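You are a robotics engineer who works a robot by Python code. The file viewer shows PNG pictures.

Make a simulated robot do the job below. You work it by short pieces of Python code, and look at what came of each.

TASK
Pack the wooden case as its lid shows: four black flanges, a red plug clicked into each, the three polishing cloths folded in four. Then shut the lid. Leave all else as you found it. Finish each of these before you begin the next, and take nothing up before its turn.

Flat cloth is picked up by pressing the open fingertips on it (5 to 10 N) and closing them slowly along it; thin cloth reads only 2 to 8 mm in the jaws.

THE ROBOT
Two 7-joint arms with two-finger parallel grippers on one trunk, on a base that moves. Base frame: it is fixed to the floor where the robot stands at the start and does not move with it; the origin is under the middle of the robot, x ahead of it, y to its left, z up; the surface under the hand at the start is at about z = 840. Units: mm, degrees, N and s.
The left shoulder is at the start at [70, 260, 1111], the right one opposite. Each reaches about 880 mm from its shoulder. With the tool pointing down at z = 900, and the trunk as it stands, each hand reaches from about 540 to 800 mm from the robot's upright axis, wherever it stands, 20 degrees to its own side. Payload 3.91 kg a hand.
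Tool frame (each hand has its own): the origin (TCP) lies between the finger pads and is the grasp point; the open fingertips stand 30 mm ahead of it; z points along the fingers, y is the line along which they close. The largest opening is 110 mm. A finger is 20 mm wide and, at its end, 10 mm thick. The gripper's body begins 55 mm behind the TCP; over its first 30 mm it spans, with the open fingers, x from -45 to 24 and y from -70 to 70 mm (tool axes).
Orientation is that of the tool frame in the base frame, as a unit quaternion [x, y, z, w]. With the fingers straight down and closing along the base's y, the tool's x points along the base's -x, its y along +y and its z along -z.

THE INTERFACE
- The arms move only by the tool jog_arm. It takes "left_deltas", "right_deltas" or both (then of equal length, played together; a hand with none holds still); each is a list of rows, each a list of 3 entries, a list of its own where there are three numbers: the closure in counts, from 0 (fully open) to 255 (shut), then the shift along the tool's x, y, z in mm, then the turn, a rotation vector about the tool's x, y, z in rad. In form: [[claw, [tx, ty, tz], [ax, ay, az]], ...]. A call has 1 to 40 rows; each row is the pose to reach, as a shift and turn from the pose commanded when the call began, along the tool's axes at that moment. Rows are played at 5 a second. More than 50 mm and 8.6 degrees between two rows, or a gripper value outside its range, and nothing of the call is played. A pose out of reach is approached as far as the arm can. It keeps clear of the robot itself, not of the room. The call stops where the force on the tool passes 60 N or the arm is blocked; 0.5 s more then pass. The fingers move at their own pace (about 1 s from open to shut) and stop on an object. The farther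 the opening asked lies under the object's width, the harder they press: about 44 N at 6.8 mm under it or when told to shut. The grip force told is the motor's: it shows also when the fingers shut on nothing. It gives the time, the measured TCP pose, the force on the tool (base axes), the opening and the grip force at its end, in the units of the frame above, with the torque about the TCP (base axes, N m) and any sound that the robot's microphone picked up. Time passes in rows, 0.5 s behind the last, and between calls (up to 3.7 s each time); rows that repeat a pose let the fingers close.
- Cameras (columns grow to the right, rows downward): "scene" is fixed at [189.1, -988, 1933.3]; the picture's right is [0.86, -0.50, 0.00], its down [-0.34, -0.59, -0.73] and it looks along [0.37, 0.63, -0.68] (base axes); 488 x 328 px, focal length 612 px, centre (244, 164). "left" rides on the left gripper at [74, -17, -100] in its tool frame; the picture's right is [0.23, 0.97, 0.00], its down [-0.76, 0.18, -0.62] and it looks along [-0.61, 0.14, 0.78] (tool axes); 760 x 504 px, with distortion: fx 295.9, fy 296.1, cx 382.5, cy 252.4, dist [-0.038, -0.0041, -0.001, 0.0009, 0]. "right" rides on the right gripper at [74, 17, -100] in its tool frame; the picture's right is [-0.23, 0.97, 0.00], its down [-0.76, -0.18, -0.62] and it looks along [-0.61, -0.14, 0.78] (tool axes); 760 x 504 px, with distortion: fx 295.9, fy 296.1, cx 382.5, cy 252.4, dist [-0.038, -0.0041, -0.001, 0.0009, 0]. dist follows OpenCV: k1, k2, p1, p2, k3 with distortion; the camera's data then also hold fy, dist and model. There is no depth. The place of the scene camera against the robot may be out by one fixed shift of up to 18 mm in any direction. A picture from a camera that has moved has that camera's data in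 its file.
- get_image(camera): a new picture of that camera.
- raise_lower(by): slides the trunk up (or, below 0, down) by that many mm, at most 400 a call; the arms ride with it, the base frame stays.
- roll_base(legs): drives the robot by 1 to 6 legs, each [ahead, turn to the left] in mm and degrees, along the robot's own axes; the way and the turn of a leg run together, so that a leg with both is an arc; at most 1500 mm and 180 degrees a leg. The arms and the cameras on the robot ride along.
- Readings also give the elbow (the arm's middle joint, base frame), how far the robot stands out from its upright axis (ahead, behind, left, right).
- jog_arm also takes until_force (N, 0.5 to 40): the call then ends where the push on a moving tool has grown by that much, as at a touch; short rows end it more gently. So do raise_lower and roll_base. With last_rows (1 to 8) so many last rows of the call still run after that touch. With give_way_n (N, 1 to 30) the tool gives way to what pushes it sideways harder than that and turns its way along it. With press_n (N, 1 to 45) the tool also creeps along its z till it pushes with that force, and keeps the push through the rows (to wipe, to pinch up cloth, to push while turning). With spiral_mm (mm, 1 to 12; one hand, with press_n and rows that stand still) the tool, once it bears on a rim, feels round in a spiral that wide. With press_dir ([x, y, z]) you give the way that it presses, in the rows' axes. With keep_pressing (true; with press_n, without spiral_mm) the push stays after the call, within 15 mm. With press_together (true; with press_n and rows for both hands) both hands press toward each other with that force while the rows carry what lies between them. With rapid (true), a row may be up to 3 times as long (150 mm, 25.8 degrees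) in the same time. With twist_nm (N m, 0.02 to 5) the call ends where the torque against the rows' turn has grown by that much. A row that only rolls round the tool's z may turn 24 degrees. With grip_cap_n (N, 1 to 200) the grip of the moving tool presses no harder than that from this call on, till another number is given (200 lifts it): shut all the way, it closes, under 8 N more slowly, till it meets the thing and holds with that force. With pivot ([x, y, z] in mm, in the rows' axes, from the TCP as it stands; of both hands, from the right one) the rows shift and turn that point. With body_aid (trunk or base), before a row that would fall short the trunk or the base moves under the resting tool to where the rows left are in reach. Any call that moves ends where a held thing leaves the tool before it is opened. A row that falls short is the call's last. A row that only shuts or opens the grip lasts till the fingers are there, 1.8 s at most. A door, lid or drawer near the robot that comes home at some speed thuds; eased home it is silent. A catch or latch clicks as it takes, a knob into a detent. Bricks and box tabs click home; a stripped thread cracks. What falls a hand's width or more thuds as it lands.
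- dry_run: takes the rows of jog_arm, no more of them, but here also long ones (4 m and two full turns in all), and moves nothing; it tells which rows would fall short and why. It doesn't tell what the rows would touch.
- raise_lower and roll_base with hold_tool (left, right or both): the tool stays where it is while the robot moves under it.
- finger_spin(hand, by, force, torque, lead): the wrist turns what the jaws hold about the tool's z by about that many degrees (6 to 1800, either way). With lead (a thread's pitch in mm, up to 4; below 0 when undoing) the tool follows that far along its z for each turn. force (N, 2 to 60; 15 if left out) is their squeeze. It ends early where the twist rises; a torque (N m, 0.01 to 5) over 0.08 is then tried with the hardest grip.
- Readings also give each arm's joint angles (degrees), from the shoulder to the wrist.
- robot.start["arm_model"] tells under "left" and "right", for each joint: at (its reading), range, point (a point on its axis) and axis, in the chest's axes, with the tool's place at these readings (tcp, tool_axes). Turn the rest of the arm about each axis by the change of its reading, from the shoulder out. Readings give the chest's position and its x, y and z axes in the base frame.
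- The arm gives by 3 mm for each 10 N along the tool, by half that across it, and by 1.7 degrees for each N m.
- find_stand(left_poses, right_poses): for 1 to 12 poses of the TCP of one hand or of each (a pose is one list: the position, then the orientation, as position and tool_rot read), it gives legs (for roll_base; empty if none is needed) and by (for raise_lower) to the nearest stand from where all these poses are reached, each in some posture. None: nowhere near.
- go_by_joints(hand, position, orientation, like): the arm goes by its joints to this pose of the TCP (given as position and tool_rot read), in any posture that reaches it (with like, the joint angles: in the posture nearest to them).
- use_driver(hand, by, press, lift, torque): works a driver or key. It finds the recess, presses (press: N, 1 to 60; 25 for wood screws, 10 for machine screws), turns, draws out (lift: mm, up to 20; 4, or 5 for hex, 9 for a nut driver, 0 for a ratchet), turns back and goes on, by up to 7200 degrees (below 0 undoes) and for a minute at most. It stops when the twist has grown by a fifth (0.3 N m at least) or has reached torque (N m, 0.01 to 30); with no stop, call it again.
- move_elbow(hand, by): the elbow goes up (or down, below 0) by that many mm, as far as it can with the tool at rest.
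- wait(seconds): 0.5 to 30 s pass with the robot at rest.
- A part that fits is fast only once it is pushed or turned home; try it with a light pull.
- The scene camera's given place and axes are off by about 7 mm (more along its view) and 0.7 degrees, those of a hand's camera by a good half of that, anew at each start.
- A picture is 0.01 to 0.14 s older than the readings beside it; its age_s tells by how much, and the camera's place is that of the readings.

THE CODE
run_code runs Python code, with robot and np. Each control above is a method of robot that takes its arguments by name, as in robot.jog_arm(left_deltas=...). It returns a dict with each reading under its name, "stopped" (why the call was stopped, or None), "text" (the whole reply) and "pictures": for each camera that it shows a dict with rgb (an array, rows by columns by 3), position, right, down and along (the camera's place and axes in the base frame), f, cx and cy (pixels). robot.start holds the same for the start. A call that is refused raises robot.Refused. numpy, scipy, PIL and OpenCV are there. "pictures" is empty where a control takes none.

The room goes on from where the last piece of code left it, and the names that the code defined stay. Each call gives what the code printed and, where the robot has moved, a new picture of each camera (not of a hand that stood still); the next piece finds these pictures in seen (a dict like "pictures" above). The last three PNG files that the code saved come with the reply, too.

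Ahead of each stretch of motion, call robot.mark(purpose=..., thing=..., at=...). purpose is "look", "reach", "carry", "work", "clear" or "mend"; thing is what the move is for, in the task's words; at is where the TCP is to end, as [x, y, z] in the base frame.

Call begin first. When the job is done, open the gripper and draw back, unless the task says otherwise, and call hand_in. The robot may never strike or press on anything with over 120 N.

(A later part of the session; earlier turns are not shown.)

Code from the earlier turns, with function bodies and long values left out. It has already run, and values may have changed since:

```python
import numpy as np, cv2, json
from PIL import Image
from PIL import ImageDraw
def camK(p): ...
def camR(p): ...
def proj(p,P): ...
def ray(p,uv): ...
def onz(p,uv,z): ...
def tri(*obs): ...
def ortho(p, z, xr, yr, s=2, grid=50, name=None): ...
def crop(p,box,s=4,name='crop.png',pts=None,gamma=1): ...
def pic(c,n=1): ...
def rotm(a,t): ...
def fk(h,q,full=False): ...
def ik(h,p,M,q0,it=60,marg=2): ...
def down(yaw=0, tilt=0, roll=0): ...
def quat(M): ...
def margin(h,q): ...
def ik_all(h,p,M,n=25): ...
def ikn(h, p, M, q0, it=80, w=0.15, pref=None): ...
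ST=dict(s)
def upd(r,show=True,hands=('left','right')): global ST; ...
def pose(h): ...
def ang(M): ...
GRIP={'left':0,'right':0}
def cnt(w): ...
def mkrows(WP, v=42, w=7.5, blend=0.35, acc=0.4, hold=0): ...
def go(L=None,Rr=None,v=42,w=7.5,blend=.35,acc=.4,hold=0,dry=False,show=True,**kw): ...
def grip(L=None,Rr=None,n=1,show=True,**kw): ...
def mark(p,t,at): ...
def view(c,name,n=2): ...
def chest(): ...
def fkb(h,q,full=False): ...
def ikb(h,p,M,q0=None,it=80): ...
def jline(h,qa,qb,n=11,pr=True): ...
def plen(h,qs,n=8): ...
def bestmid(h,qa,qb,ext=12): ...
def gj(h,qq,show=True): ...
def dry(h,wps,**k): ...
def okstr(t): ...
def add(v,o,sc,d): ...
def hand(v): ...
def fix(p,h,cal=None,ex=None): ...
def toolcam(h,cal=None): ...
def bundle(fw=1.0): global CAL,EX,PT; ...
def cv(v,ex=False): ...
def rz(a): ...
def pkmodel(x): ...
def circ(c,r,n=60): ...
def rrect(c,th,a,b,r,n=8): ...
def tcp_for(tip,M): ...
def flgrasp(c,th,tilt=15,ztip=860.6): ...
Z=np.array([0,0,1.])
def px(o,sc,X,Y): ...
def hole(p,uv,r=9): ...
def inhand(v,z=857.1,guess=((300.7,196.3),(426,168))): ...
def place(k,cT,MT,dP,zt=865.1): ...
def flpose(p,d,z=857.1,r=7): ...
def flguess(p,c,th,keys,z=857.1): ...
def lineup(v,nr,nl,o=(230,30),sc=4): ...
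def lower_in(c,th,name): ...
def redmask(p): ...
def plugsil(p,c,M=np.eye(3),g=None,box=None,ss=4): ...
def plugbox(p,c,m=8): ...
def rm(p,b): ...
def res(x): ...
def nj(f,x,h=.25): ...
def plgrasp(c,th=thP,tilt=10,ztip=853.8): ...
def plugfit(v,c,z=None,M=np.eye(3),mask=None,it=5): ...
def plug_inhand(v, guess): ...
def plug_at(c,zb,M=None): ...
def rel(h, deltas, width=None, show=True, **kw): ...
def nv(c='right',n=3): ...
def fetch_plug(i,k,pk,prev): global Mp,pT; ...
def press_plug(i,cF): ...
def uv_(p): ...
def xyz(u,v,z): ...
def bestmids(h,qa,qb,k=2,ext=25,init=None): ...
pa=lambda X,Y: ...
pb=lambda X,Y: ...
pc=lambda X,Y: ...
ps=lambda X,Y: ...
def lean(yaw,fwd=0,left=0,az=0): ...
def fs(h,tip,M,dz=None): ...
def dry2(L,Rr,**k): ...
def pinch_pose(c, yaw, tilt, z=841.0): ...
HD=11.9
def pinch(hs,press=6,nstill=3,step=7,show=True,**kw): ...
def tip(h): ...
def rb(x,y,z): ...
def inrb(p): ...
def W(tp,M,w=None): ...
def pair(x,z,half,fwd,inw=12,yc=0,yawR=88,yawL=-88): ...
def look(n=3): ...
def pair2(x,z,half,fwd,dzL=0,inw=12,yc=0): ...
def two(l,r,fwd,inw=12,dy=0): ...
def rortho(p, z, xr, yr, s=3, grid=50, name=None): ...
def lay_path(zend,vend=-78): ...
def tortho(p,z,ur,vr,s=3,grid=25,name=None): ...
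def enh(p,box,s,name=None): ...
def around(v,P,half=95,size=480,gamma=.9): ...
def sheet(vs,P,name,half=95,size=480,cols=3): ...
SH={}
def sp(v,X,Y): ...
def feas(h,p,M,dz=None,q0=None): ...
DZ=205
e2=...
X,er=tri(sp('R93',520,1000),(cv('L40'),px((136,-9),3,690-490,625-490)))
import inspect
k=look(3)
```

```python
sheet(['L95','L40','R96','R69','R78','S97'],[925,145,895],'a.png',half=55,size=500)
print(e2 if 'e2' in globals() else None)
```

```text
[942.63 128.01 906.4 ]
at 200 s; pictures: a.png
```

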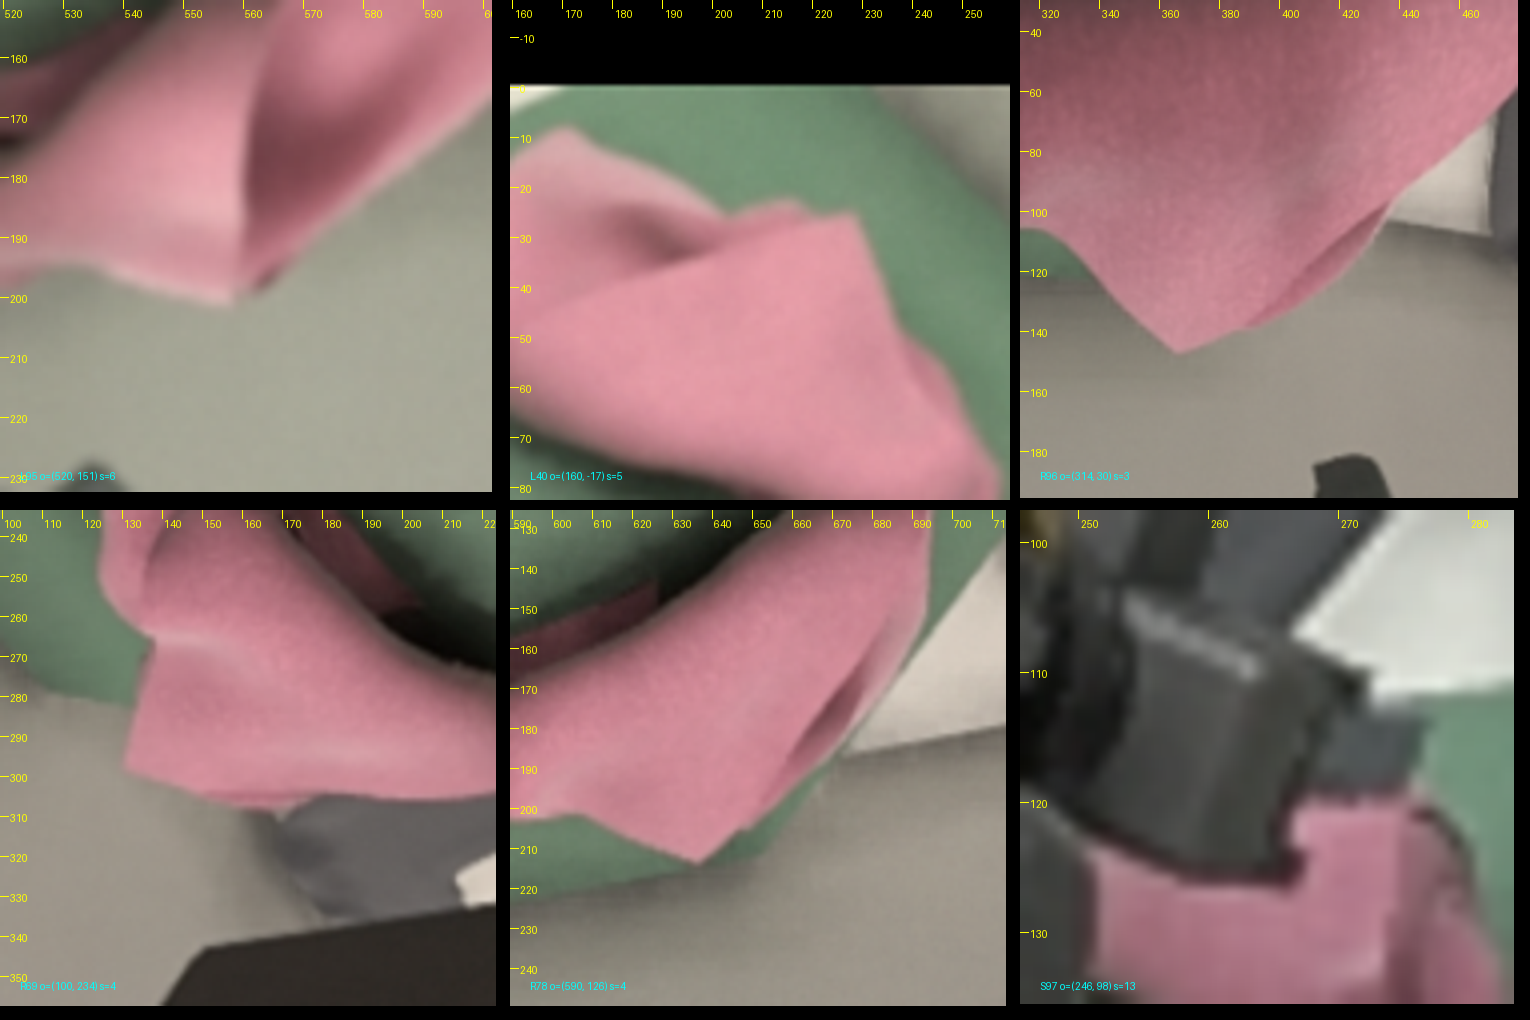

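```python
bump=tri(sp('L40',792,202),sp('R69',278,815),sp('L95',265,290));print(bump)
rim2=tri(sp('L40',728,217),sp('R96',1388,205));print(rim2)
h1=np.array([-.88,.47,-.056]);h2=np.array([-.43,-.76,-.49]);bb=(h1+h2)/np.linalg.norm(h1+h2);ll=(h1-h2)/np.linalg.norm(h1-h2);nn=np.cross(h1,h2);nn/=np.linalg.norm(nn)
a=np.radians(35);zt=-nn*np.cos(a)-bb*np.sin(a);yt=ll-zt*(ll@zt);yt/=np.linalg.norm(yt);Me=np.c_[np.cross(yt,zt),yt,zt]
print(ang(Me),Me.round(2))
for nme,p in dict(bump=bump[0],rim2=rim2[0],h1=[905,148,904],h2=[925,97,886]).items(): print(nme,(Me.T@(np.array(p)-e2)).round(1))
tpE=e2+Me@np.array([11,-1,0.])
print(tpE,fs('right',tpE,Me),dry('right',[W(tpE-25*zt,Me,50),W(tpE,Me,50)]))
pts=np.array([tpE+Me@np.array([x,y,z]) for x in(-10,10) for y in(-25,25) for z in(0,-10,-20)])
sheet(['L95','L40','R96','R69','R78','S97'],[925,135,895],'a.png',half=55,size=500)
im=Image.open('a.png');d=ImageDraw.Draw(im)
for v in ['L95','L40','R96','R69','R78','S97']:
    box,sc,o=SH[v];uv=proj(cv(v),pts);XY=(uv-np.array(box[:2])+.5)*sc+o
    for i in range(4): d.line([tuple(XY[3*i]),tuple(XY[3*i+2])],fill=(0,255,255))
    d.line([tuple(XY[0]),tuple(XY[6])],fill=(255,255,0));d.line([tuple(XY[3]),tuple(XY[9])],fill=(0,0,255))
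im.save('a.png')
```

```text
(array([922.6 , 147.27, 908.12]), [9.4, 8.1, 2.7])
(array([919.16, 160.35, 895.79]), [9.2, 9.2])
[-6.9, 53.9, 32.3] [[-0.58 -0.33  0.74]
 [ 0.07  0.89  0.45]
 [-0.81  0.32 -0.5 ]]
bump [11.7 24.3 -7.1]
rim2 [24.6 33.1  2.4]
h1 [ 25.4  29.4 -17.8]
h2 [ 24.6 -28.3 -16.8]
[936.52 127.9  897.2 ] m 14 [56, -9, -7, 37, -9, -33, 23] [6] every row is in reach
at 200 s; pictures: scene, a.png
```

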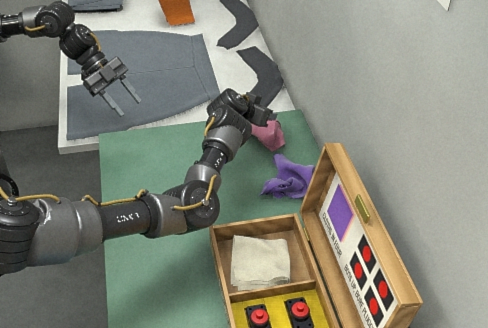

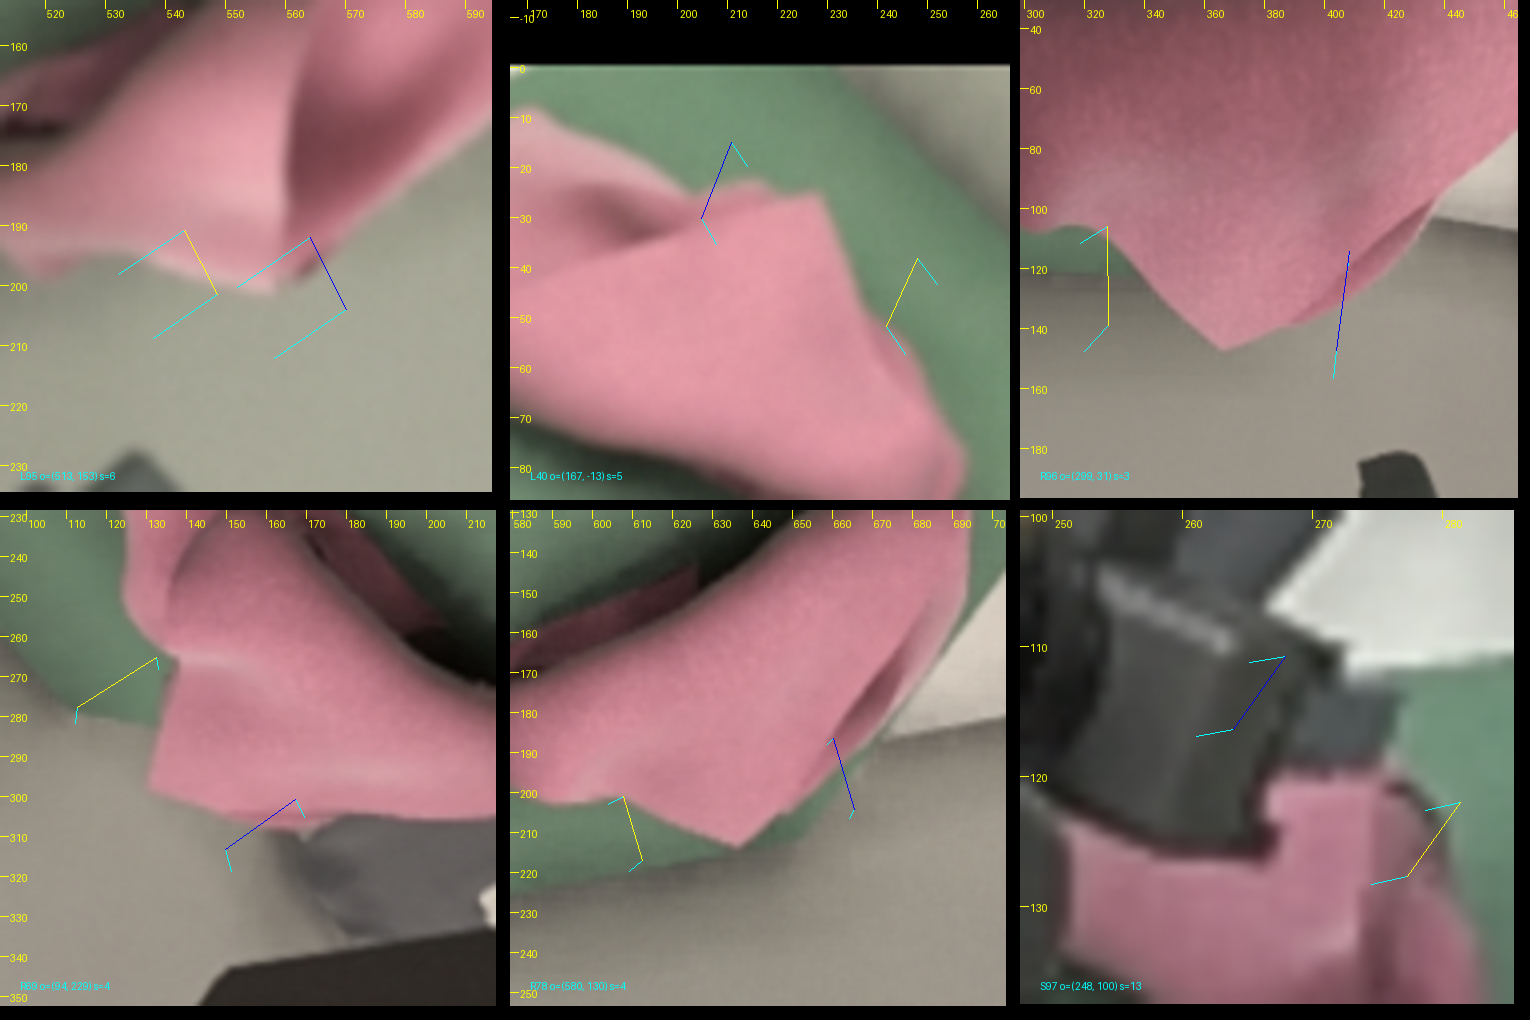

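```python
tpE=e2+Me@np.array([11,-2,-1.])
mark('reach','pink polishing cloth',tcp_for(tpE,Me))
go(Rr=[W(tpE-28*zt,Me,48),W(tpE,Me,48)],v=[30,15],hold=1)
print(ST['right_elbow'])
k=look(3)
sheet(k,tpE,'a.png',half=55,size=500)
```

```text
t 201.4 stopped: None ["right joints allow a turn about the tool's z of: [150.0, -330.0]"] chest [65.2, 6.8, 1206.2]
  right [913.7, 113.1, 912.3] ypr [-6.8, 53.9, 31.8] F [-0.1, 0.9, -1.9] T [0.05, -0.19, -0.11] w 48.1 g 0.0 q [61, 0, -40, 36, -16, -27, 60]
[518.0, -144.0, 1044.0]
['L98', 'R99', 'S100']
at 201 s; pictures: scene, right, a.png
```

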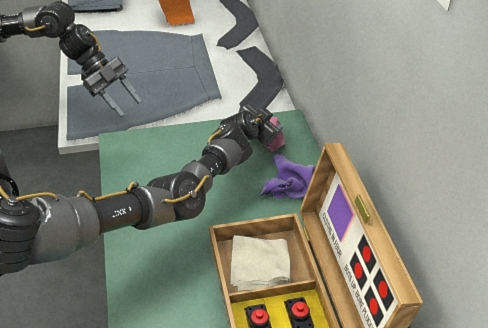

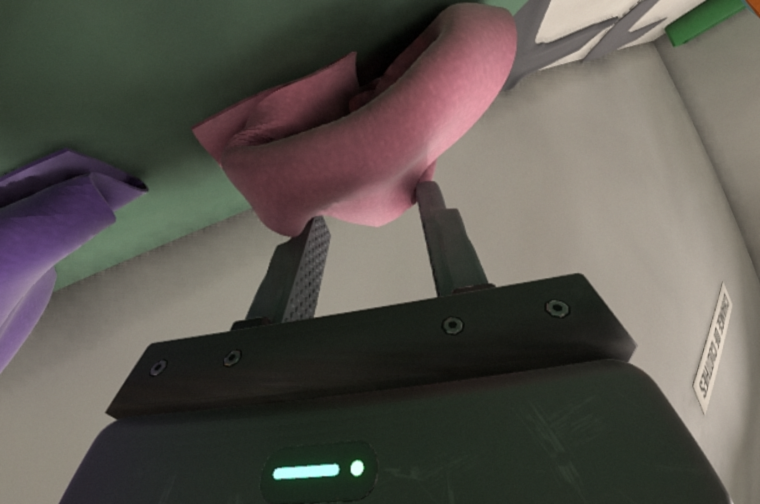

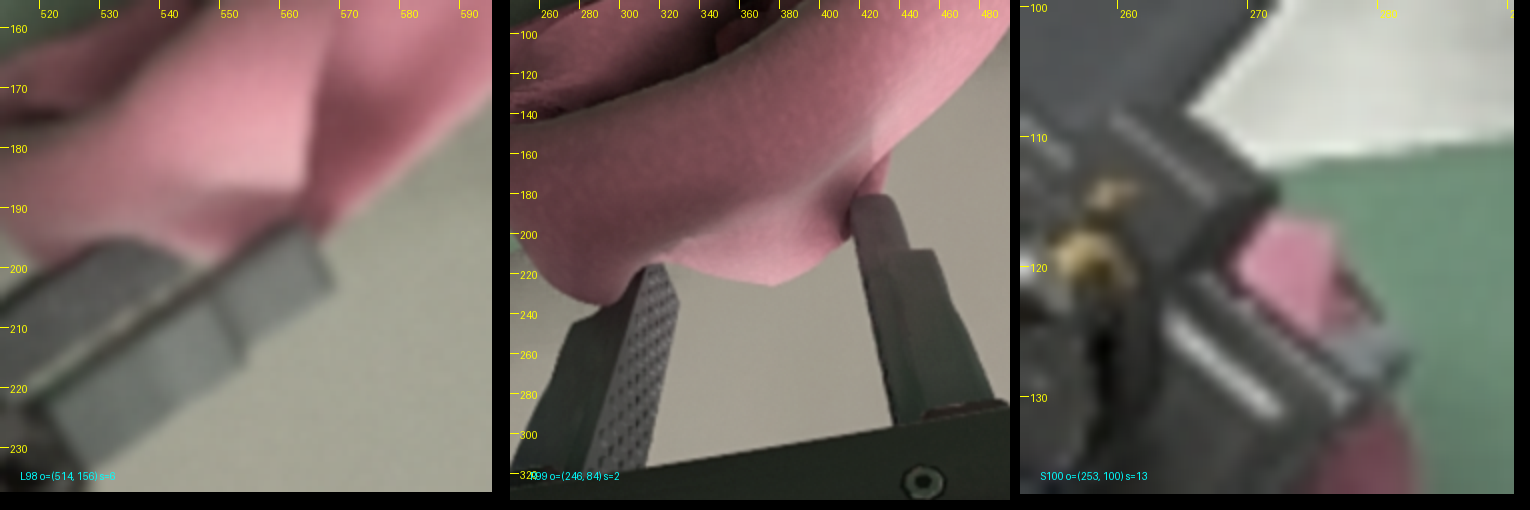

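```python
mark('reach','pink polishing cloth',pose('right')[0]+3*zt)
ws=[42,35,28,21,14,7,0,0];dz=[1.5,2.5,3,3,3,3,3,3]
upd(robot.jog_arm(right_deltas=[[int(round(cnt(w))),[0,0,d],[0,0,0]] for w,d in zip(ws,dz)]),True,('right',));GRIP['right']=255
k=look(3)
sheet(k,tpE,'a.png',half=55,size=500)
```

```text
t 204.9 stopped: None ["right joints allow a turn about the tool's z of: [150.0, -330.0]"] chest [65.2, 6.8, 1206.2]
  right [916.0, 115.0, 910.1] ypr [-7.3, 54.0, 32.3] F [0.1, 0.7, -1.8] T [0.05, -0.17, -0.07] w 2.7 g 44.0 q [62, -1, -40, 34, -15, -25, 60]
['L101', 'R102', 'S103']
at 205 s; pictures: scene, right, a.png
```

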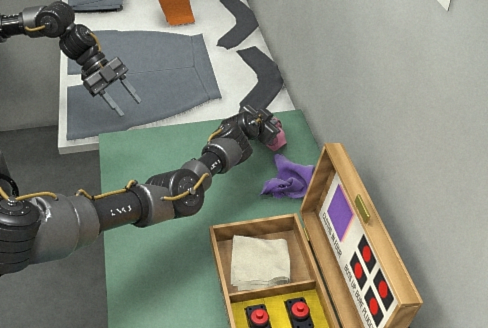

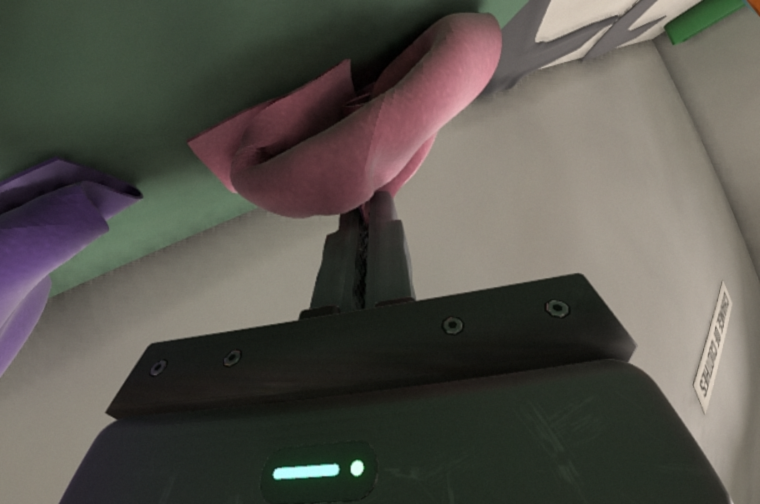

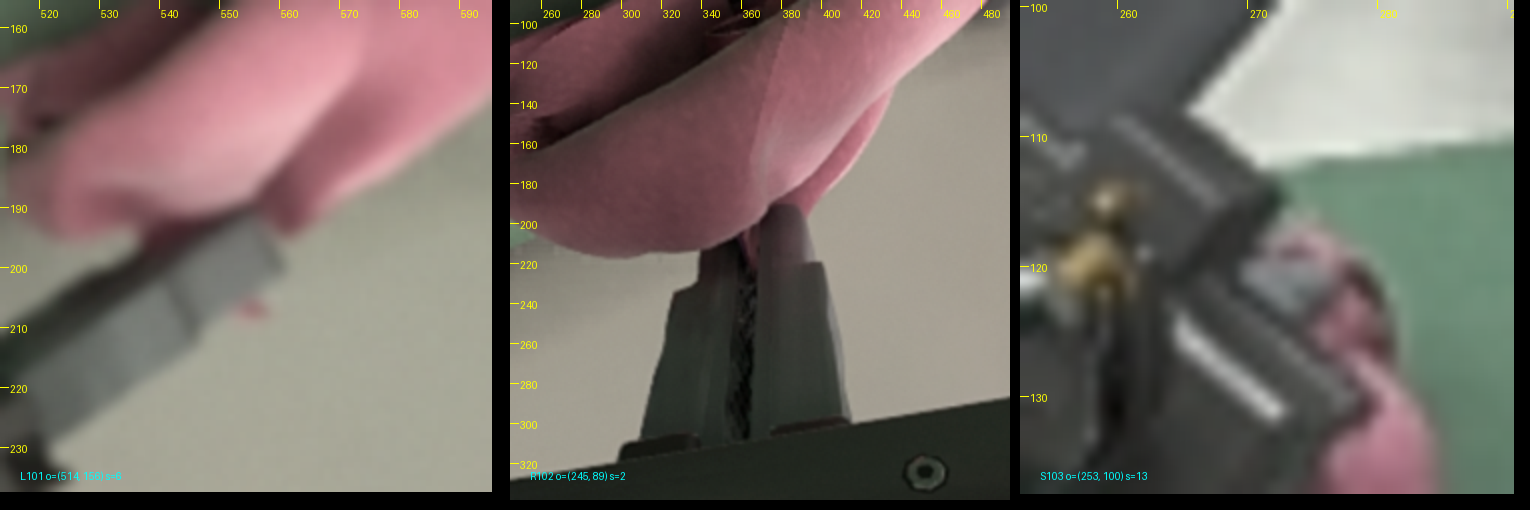

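```python
mark('carry','pink polishing cloth',pose('right')[0]+205*Z)
upd(robot.raise_lower(by=205,hold_tool='left'))
k=look(1)
sheet(k,tip('right')-110*Z,'a.png',half=170,size=500)
```

```text
t 208.6 stopped: None [] chest [65.3, 6.9, 1410.5]
  left [583.0, 312.1, 980.1] ypr [-90.2, 43.8, 19.4] F [0.3, -0.1, 0.3] T [0.01, 0.05, 0.0] w 49.4 g 0.0 q [55, 41, -76, 80, -41, 11, 24]
  right [916.1, 114.9, 1115.0] ypr [-7.3, 54.0, 32.3] F [-0.1, 0.8, -2.1] T [0.05, -0.19, -0.1] w 2.7 g 43.9 q [62, 0, -41, 34, -15, -25, 60]
['L104', 'R105', 'S106']
at 209 s; pictures: scene, right, a.png
```

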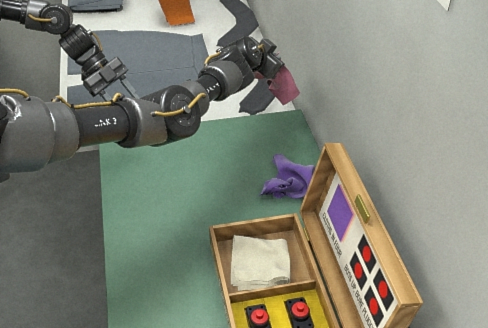

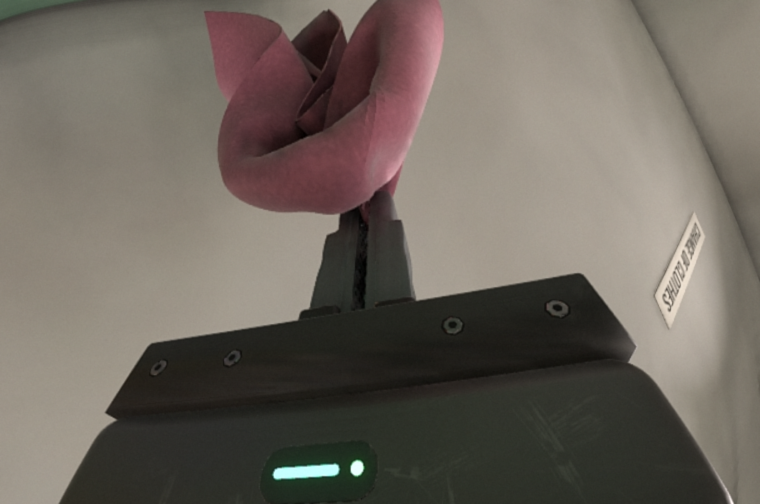

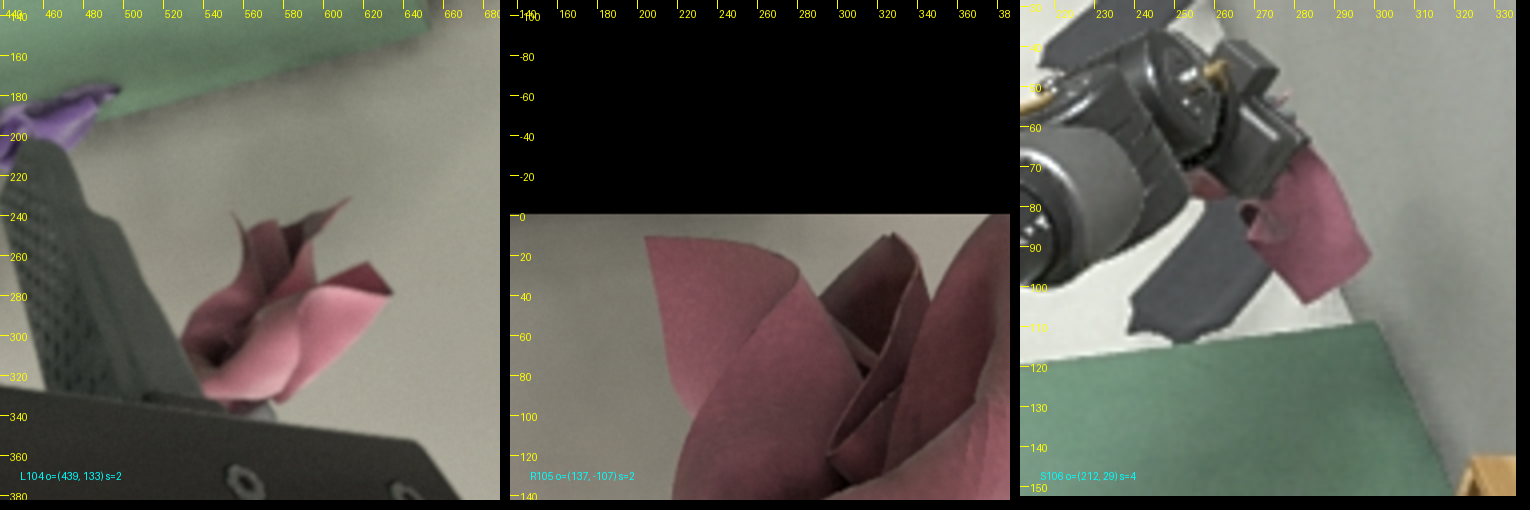

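```python
k=look(3)
crop(cv(k[0]),(500,215,660,365),6,'a.png',gamma=.75)
crop(cv(k[1]),(190,0,470,260),4,'b.png',gamma=.7)
crop(cv(k[2]),(235,30,315,115),10,'c.png',gamma=.8)
```

```text
['L107', 'R108', 'S109']
at 209 s; pictures: a.png, b.png, c.png
```

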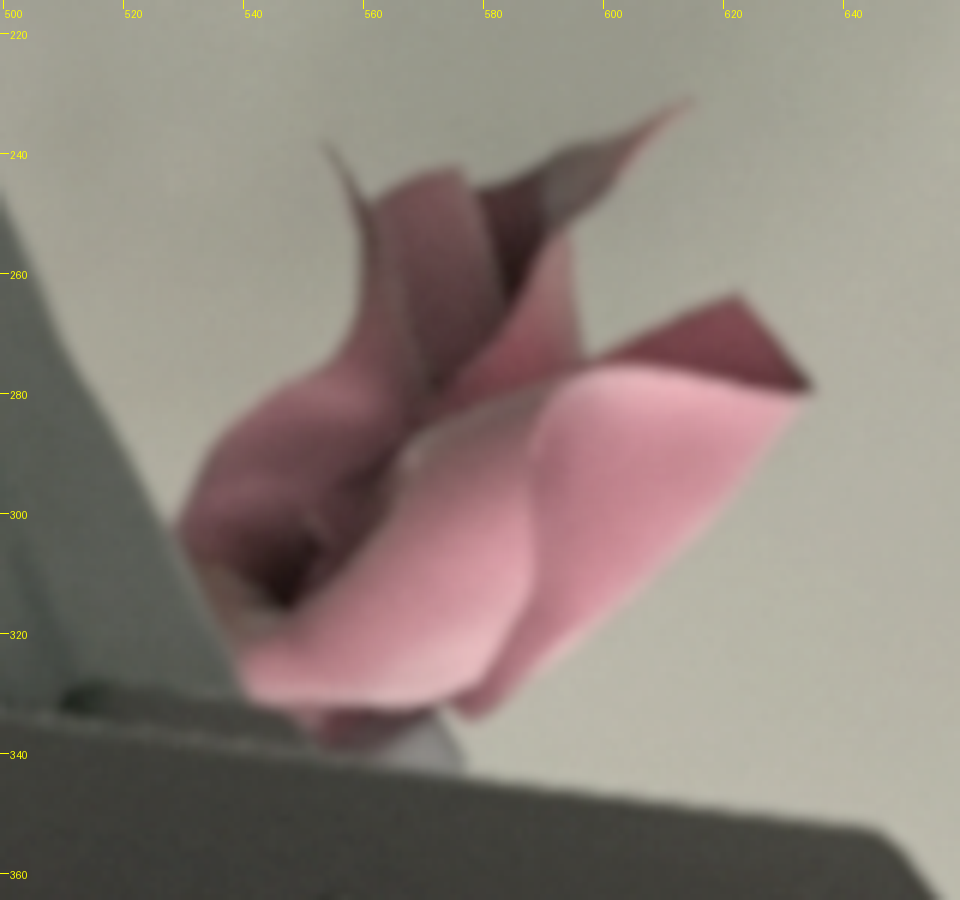

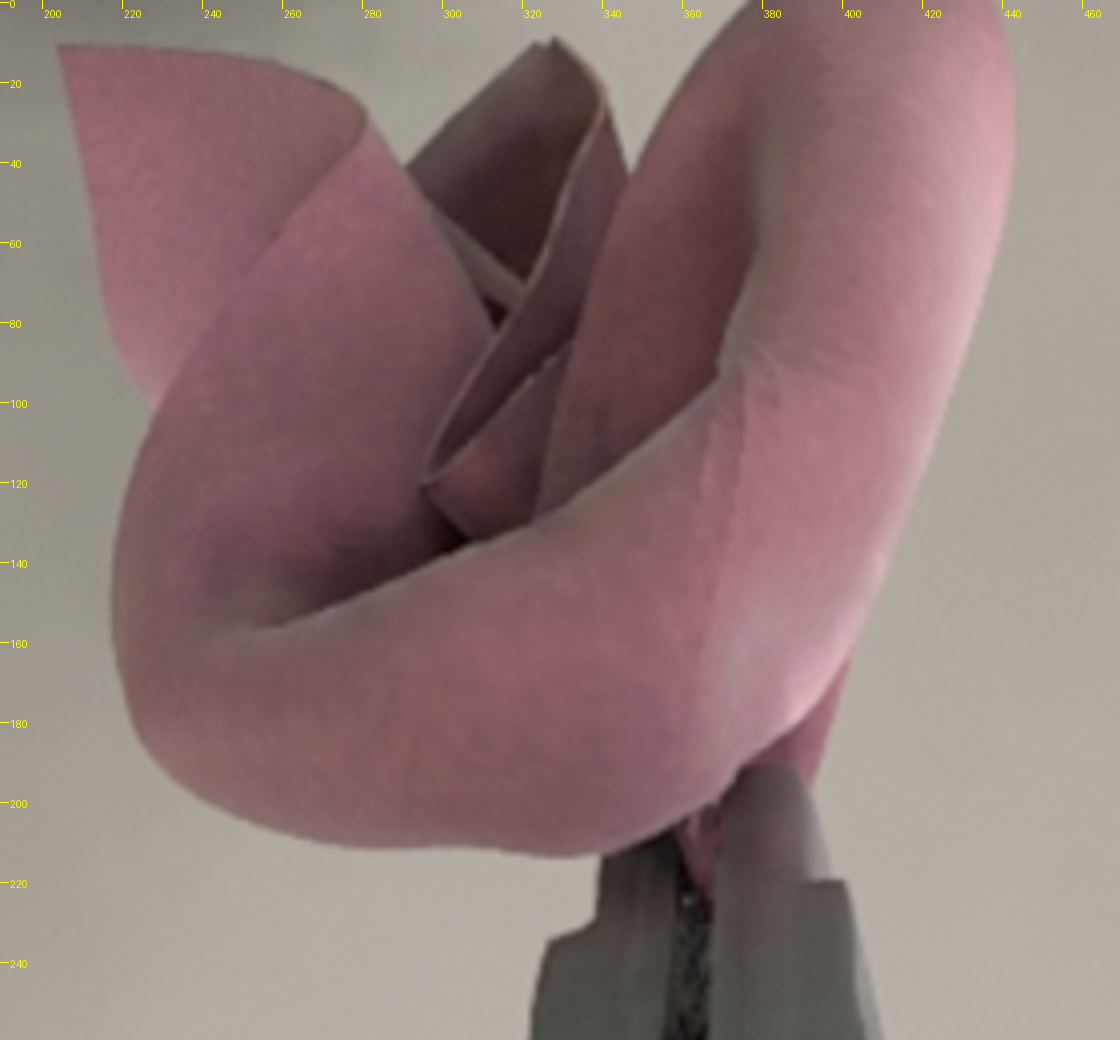

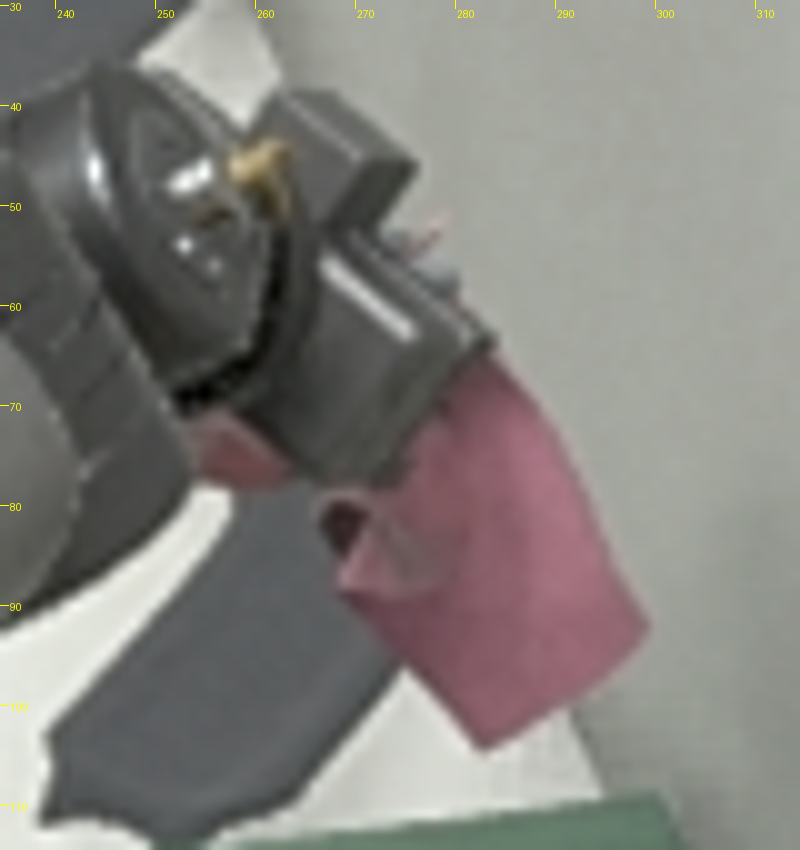

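```python
L_=lambda X,Y:(cv('L107'),px((500,215),6,X,Y));R_=lambda X,Y:(cv('R108'),px((190,0),4,X,Y));S_=lambda X,Y:(cv('S109'),px((235,30),10,X,Y))
tp=tip('right');print(tp,inrb(tp))
for n_,o in dict(g_LR=(L_(322,142),R_(57,45)),g_RS=(R_(57,45),S_(487,750)),g_RS2=(R_(57,45),S_(650,628)),k_LR=(L_(695,98),R_(553,38)),k2=(L_(462,168),R_(553,38)),k3=(L_(695,98),R_(537,43)),bend=(L_(375,205),R_(365,120)),f=(R_(120,350),S_(650,628))).items():
    X,res=tri(*o);print(n_,X.round(0),(X-tp).round(0),res)
# epipolar lines of left-camera tips in the right and scene pictures
imR=crop(cv('R108'),(190,-0,470,260),4,None,gamma=.7);imS=crop(cv('S109'),(235,30,315,115),10,None,gamma=.8)
for i,(X,Y) in enumerate([(322,142),(695,98),(462,168),(737,293),(815,388),(475,718)]):
    p,uv=L_(X,Y);v=ray(p,uv)[0];pts=p['position']+v*np.linspace(380,620,25)[:,None]
    for im,key,o,s in((imR,'R108',(190,0),4),(imS,'S109',(235,30),10)):
        q=(proj(cv(key),pts)-o+.5)*s;q=q[~np.isnan(q[:,0])];d=ImageDraw.Draw(im);col=['red','lime','blue','yellow','cyan','white'][i]
        d.line([tuple(a) for a in q],fill=col)
imR.save('b.png');imS.save('c.png')
```

```text
[ 938.47  128.23 1100.11] [ 879.4   -61.78 1100.11]
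g_LR [954. 105. 958.] [  16.  -24. -142.] [2.0, 2.0]
g_RS [955. 106. 957.] [  16.  -23. -143.] [1.8, 1.8]
g_RS2 [996. 111. 952.] [  58.  -17. -148.] [23.1, 23.1]
k_LR [982. 180. 961.] [  44.   52. -139.] [3.1, 3.1]
k2 [941. 158. 980.] [   3.   30. -120.] [14.1, 14.1]
k3 [984. 178. 960.] [  46.   50. -140.] [2.2, 2.2]
bend [944. 131. 983.] [   6.    3. -117.] [10.5, 10.5]
f [995.  94. 982.] [  57.  -34. -119.] [5.3, 5.3]
at 209 s; pictures: b.png, c.png
```

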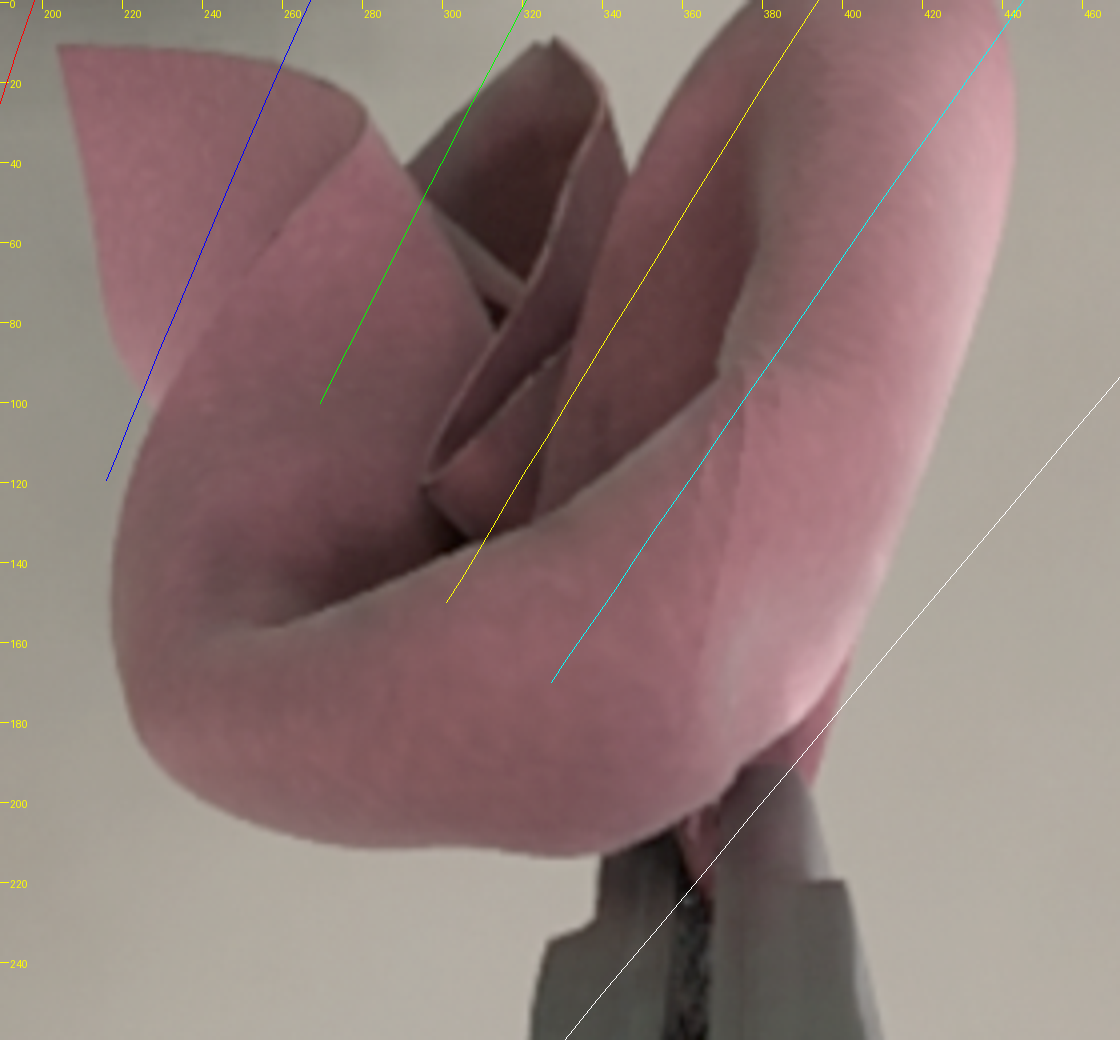

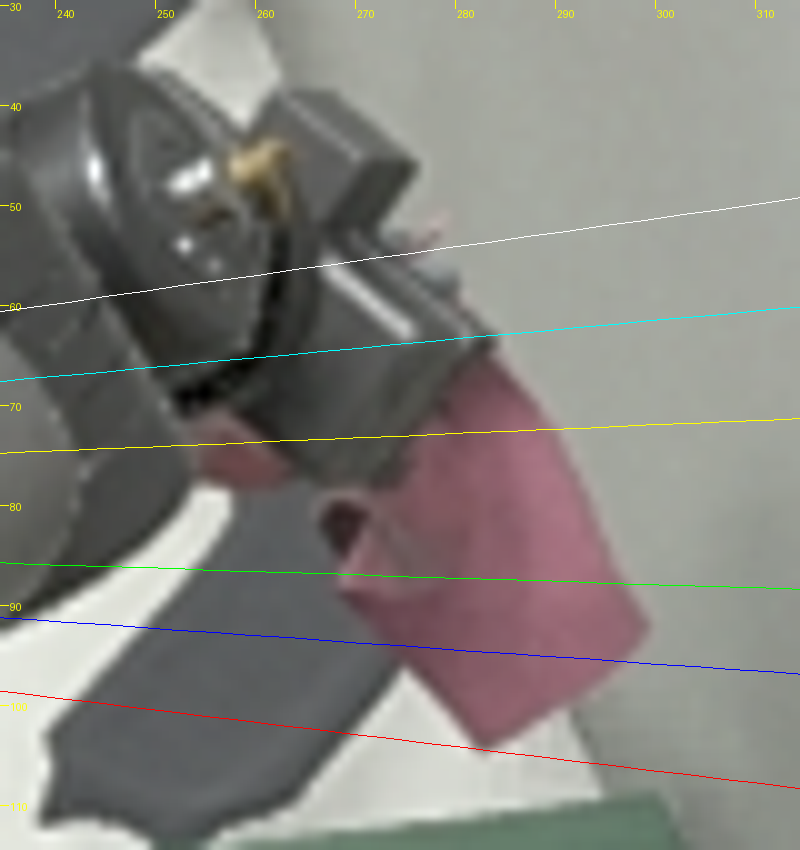

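```python
for yw in (20,40,60):
  for P_ in ([640,-40,1090],[620,-60,1090],[660,-70,1090]):
    Mh=rz(yw)@Me
    print(yw,P_,fs('right',rb(*P_),Mh),dry('right',[W(rb(*P_),Mh)]))
print(inrb(tip('left')),inrb(ST['right_elbow']))
```

```text
20 [640, -40, 1090] short 271 [9] every row is in reach
20 [620, -60, 1090] short 223 [9] every row is in reach
20 [660, -70, 1090] short 285 [8] every row is in reach
40 [640, -40, 1090] short 219 [8] every row is in reach
40 [620, -60, 1090] short 166 [9] every row is in reach
40 [660, -70, 1090] short 231 [8] every row is in reach
60 [640, -40, 1090] short 156 [11] every row is in reach
60 [620, -60, 1090] short 147 [11] every row is in reach
60 [660, -70, 1090] short 103 [11] every row is in reach
[575.22 170.37 959.66] [ 413.74 -236.53 1252.  ]
at 209 s; pictures: scene
```

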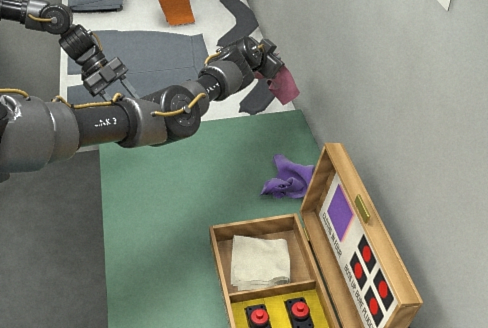

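```python
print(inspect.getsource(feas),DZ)
DZ=300
Mh=rz(45)@Me
mark('carry','pink polishing cloth',tcp_for(rb(630,-50,1090),Mh))
go(Rr=[W(rb(630,-50,1090),Mh)],v=34,acc=.3)
k=look(3)
sheet(k,tip('right')-90*Z,'a.png',half=120,size=500)
crop(cv(k[0]),(300,130,600,400),4,'b.png',gamma=.75)
```

```text
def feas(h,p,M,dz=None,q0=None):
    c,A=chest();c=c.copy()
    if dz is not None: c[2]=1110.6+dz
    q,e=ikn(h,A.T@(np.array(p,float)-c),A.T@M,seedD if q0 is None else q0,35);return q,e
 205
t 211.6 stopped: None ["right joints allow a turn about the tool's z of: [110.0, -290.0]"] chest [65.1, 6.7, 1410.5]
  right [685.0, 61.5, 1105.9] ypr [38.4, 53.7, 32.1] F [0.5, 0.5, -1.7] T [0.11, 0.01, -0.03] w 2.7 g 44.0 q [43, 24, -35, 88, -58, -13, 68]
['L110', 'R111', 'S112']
at 213 s; pictures: scene, right, a.png, b.png
```

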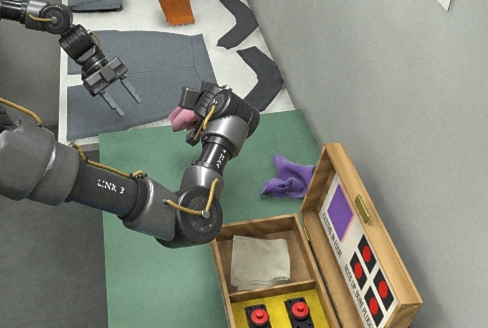

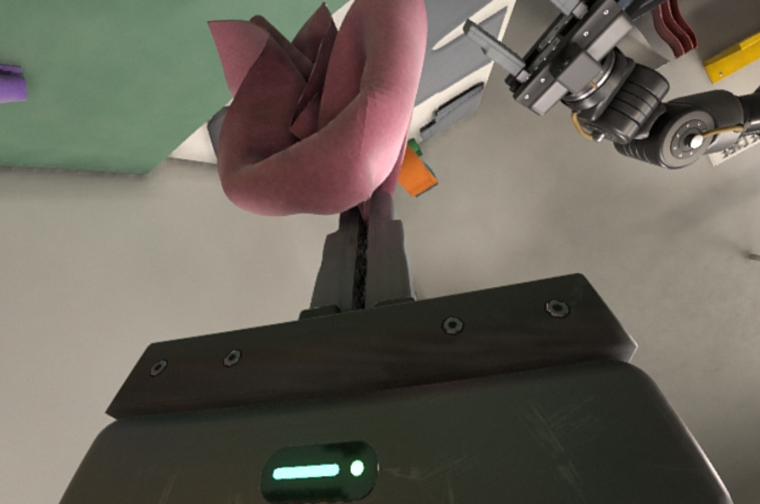

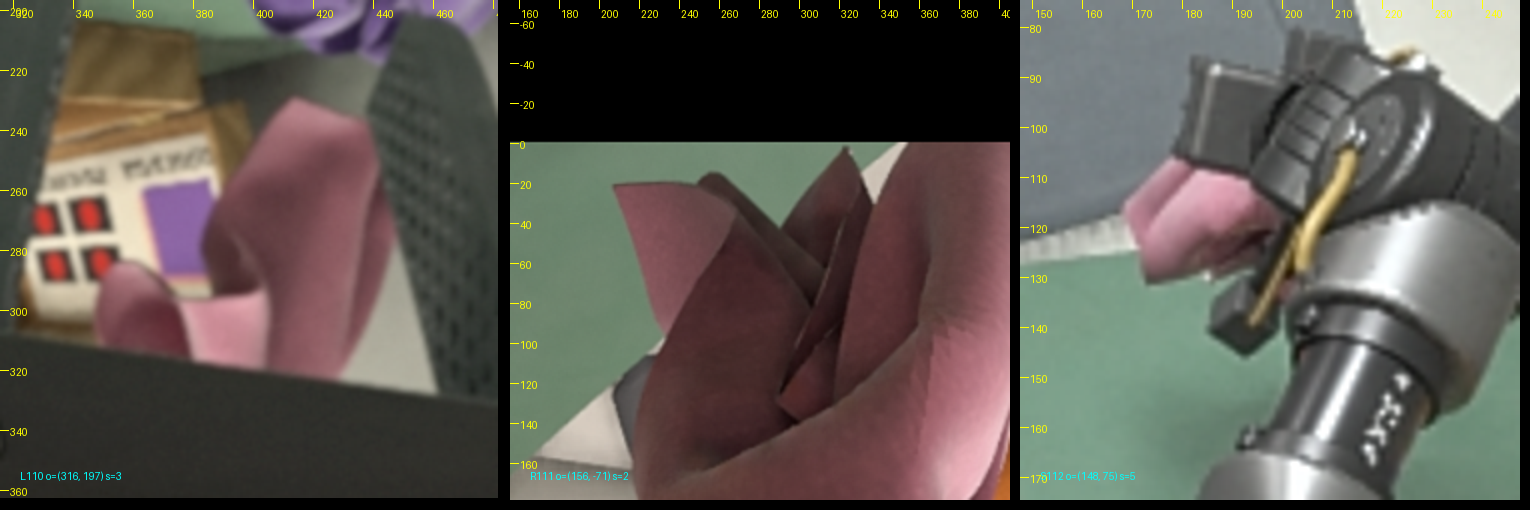

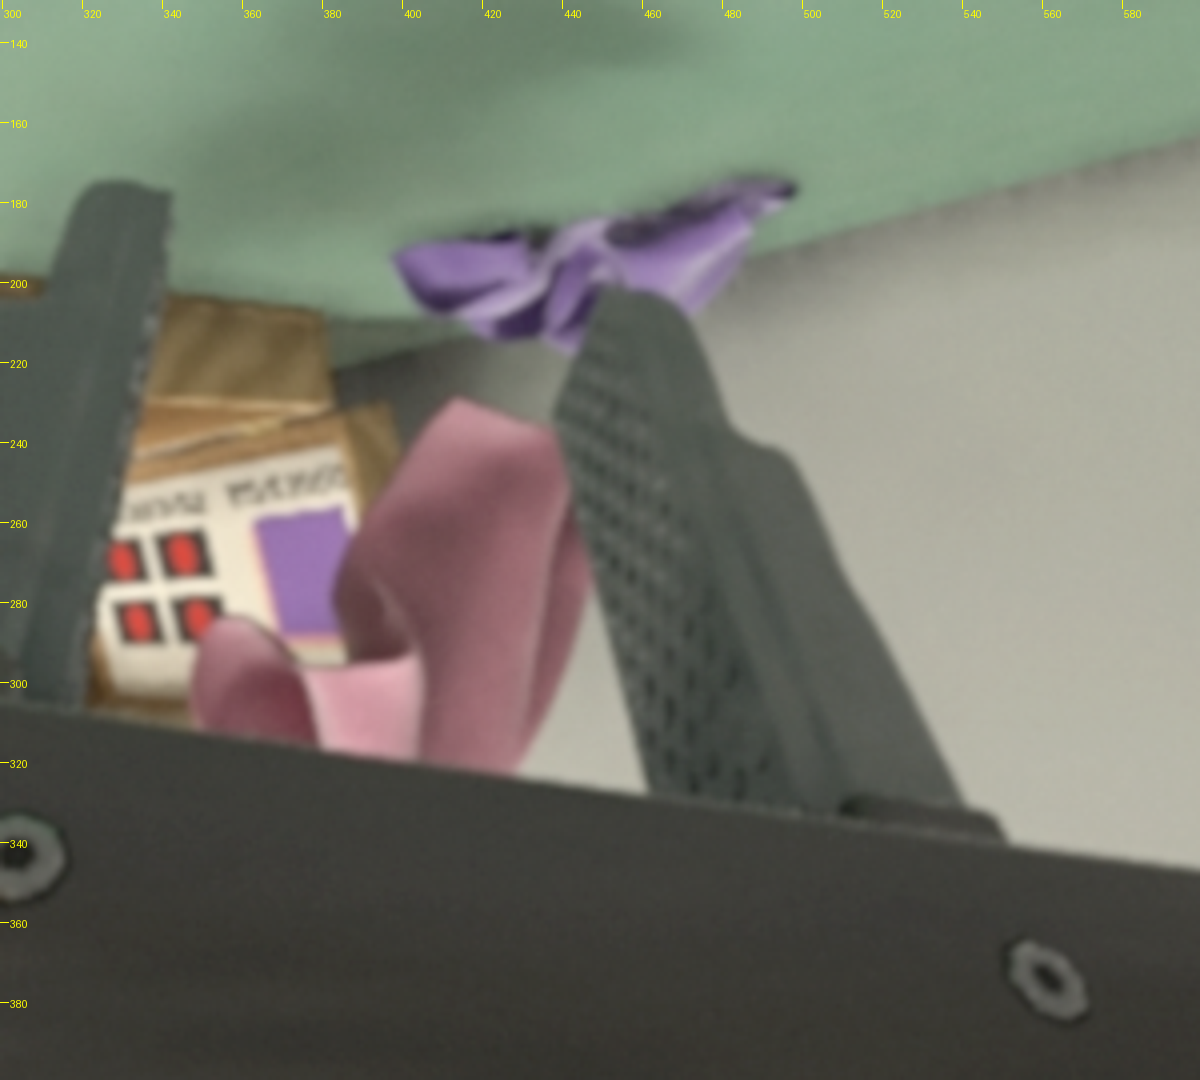

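```python
imR=crop(cv('R111'),(190,0,400,150),5,None,gamma=.6)
cols=['red','lime','blue','yellow','cyan','white','orange']
Lp=[(458,398),(552,428),(400,480),(335,590),(565,500),(232,615),(418,690)]
for i,(X,Y) in enumerate(Lp):
    p=cv('L110');v=ray(p,px((300,130),4,X,Y))[0];ds=np.linspace(200,420,23);pts=p['position']+v*ds[:,None]
    q=(proj(cv('R111'),pts)-(190,0)+.5)*5;d=ImageDraw.Draw(imR);ok=~np.isnan(q[:,0])
    d.line([tuple(a) for a in q[ok]],fill=cols[i])
    for a,dd in zip(q[ok][::2],ds[ok][::2]): d.text(tuple(a),str(int(dd)),fill=cols[i])
imR.save('a.png')
X,res=tri((cv('L110'),px((300,130),4,458,398)),(cv('R111'),np.array([324,2.5])));print(X,inrb(X),res)
```

```text
[681.66 152.39 949.2 ] [633.36  15.1  949.2 ] [1.5, 1.5]
at 213 s; pictures: a.png
```

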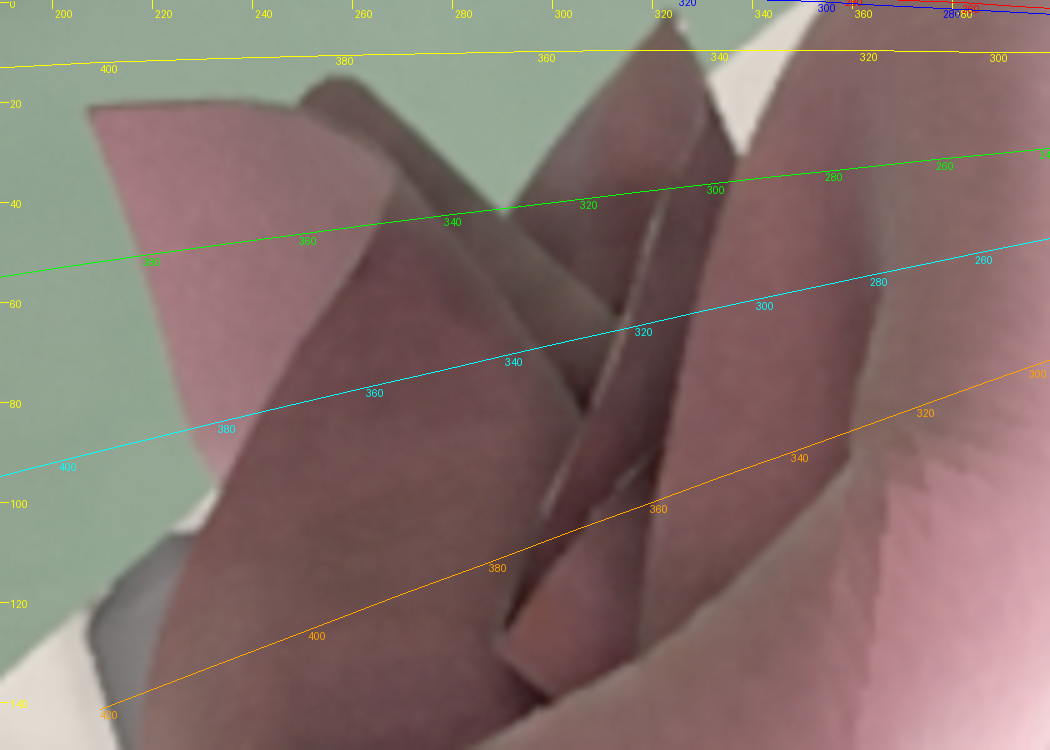

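```python
kk=X.copy();p=cv('L110')
at=lambda X,Y,d:p['position']+ray(p,px((300,130),4,X,Y))[0]*d
print(np.linalg.norm(ray(p,px((300,130),4,458,398))[0]),np.linalg.norm(kk-p['position']))
a1=at(335,590,343);a0=at(400,480,328);b1=at(552,428,332)
Rr_=rz(-HD)
for n_,q in dict(a0=a0,a1=a1,b1=b1).items(): print(n_,(Rr_@(q-kk)).round(1),np.linalg.norm(q-kk).round(1))
ha=(a1-kk)/np.linalg.norm(a1-kk);hb=(b1-kk)/np.linalg.norm(b1-kk);print(np.degrees(np.arccos(ha@hb)))
n=np.cross(ha,hb);n/=np.linalg.norm(n);print('n',Rr_@n,'bis',Rr_@(ha+hb)/np.linalg.norm(ha+hb))
print(Rr_@pose('left')[1])
Image.fromarray(cv('S112')['rgb']).crop((140,70,260,180)).resize((960,880),Image.BICUBIC).save('a.png');print(proj(cv('S112'),kk))
```

```text
0.9999999999999999 307.0063704675199
a0 [-11.3 -27.1  17. ] 33.9
a1 [-28.1 -47.3  46. ] 71.7
b1 [ 30.3 -16.7   6.1] 35.1
85.03116623501022
n [0.19 0.62 0.76] bis [ 0.32 -0.77  0.55]
[[ 0.15  0.97  0.19]
 [ 0.71  0.03 -0.71]
 [-0.69  0.24 -0.68]]
[184.32 128.78]
at 213 s; pictures: a.png
```

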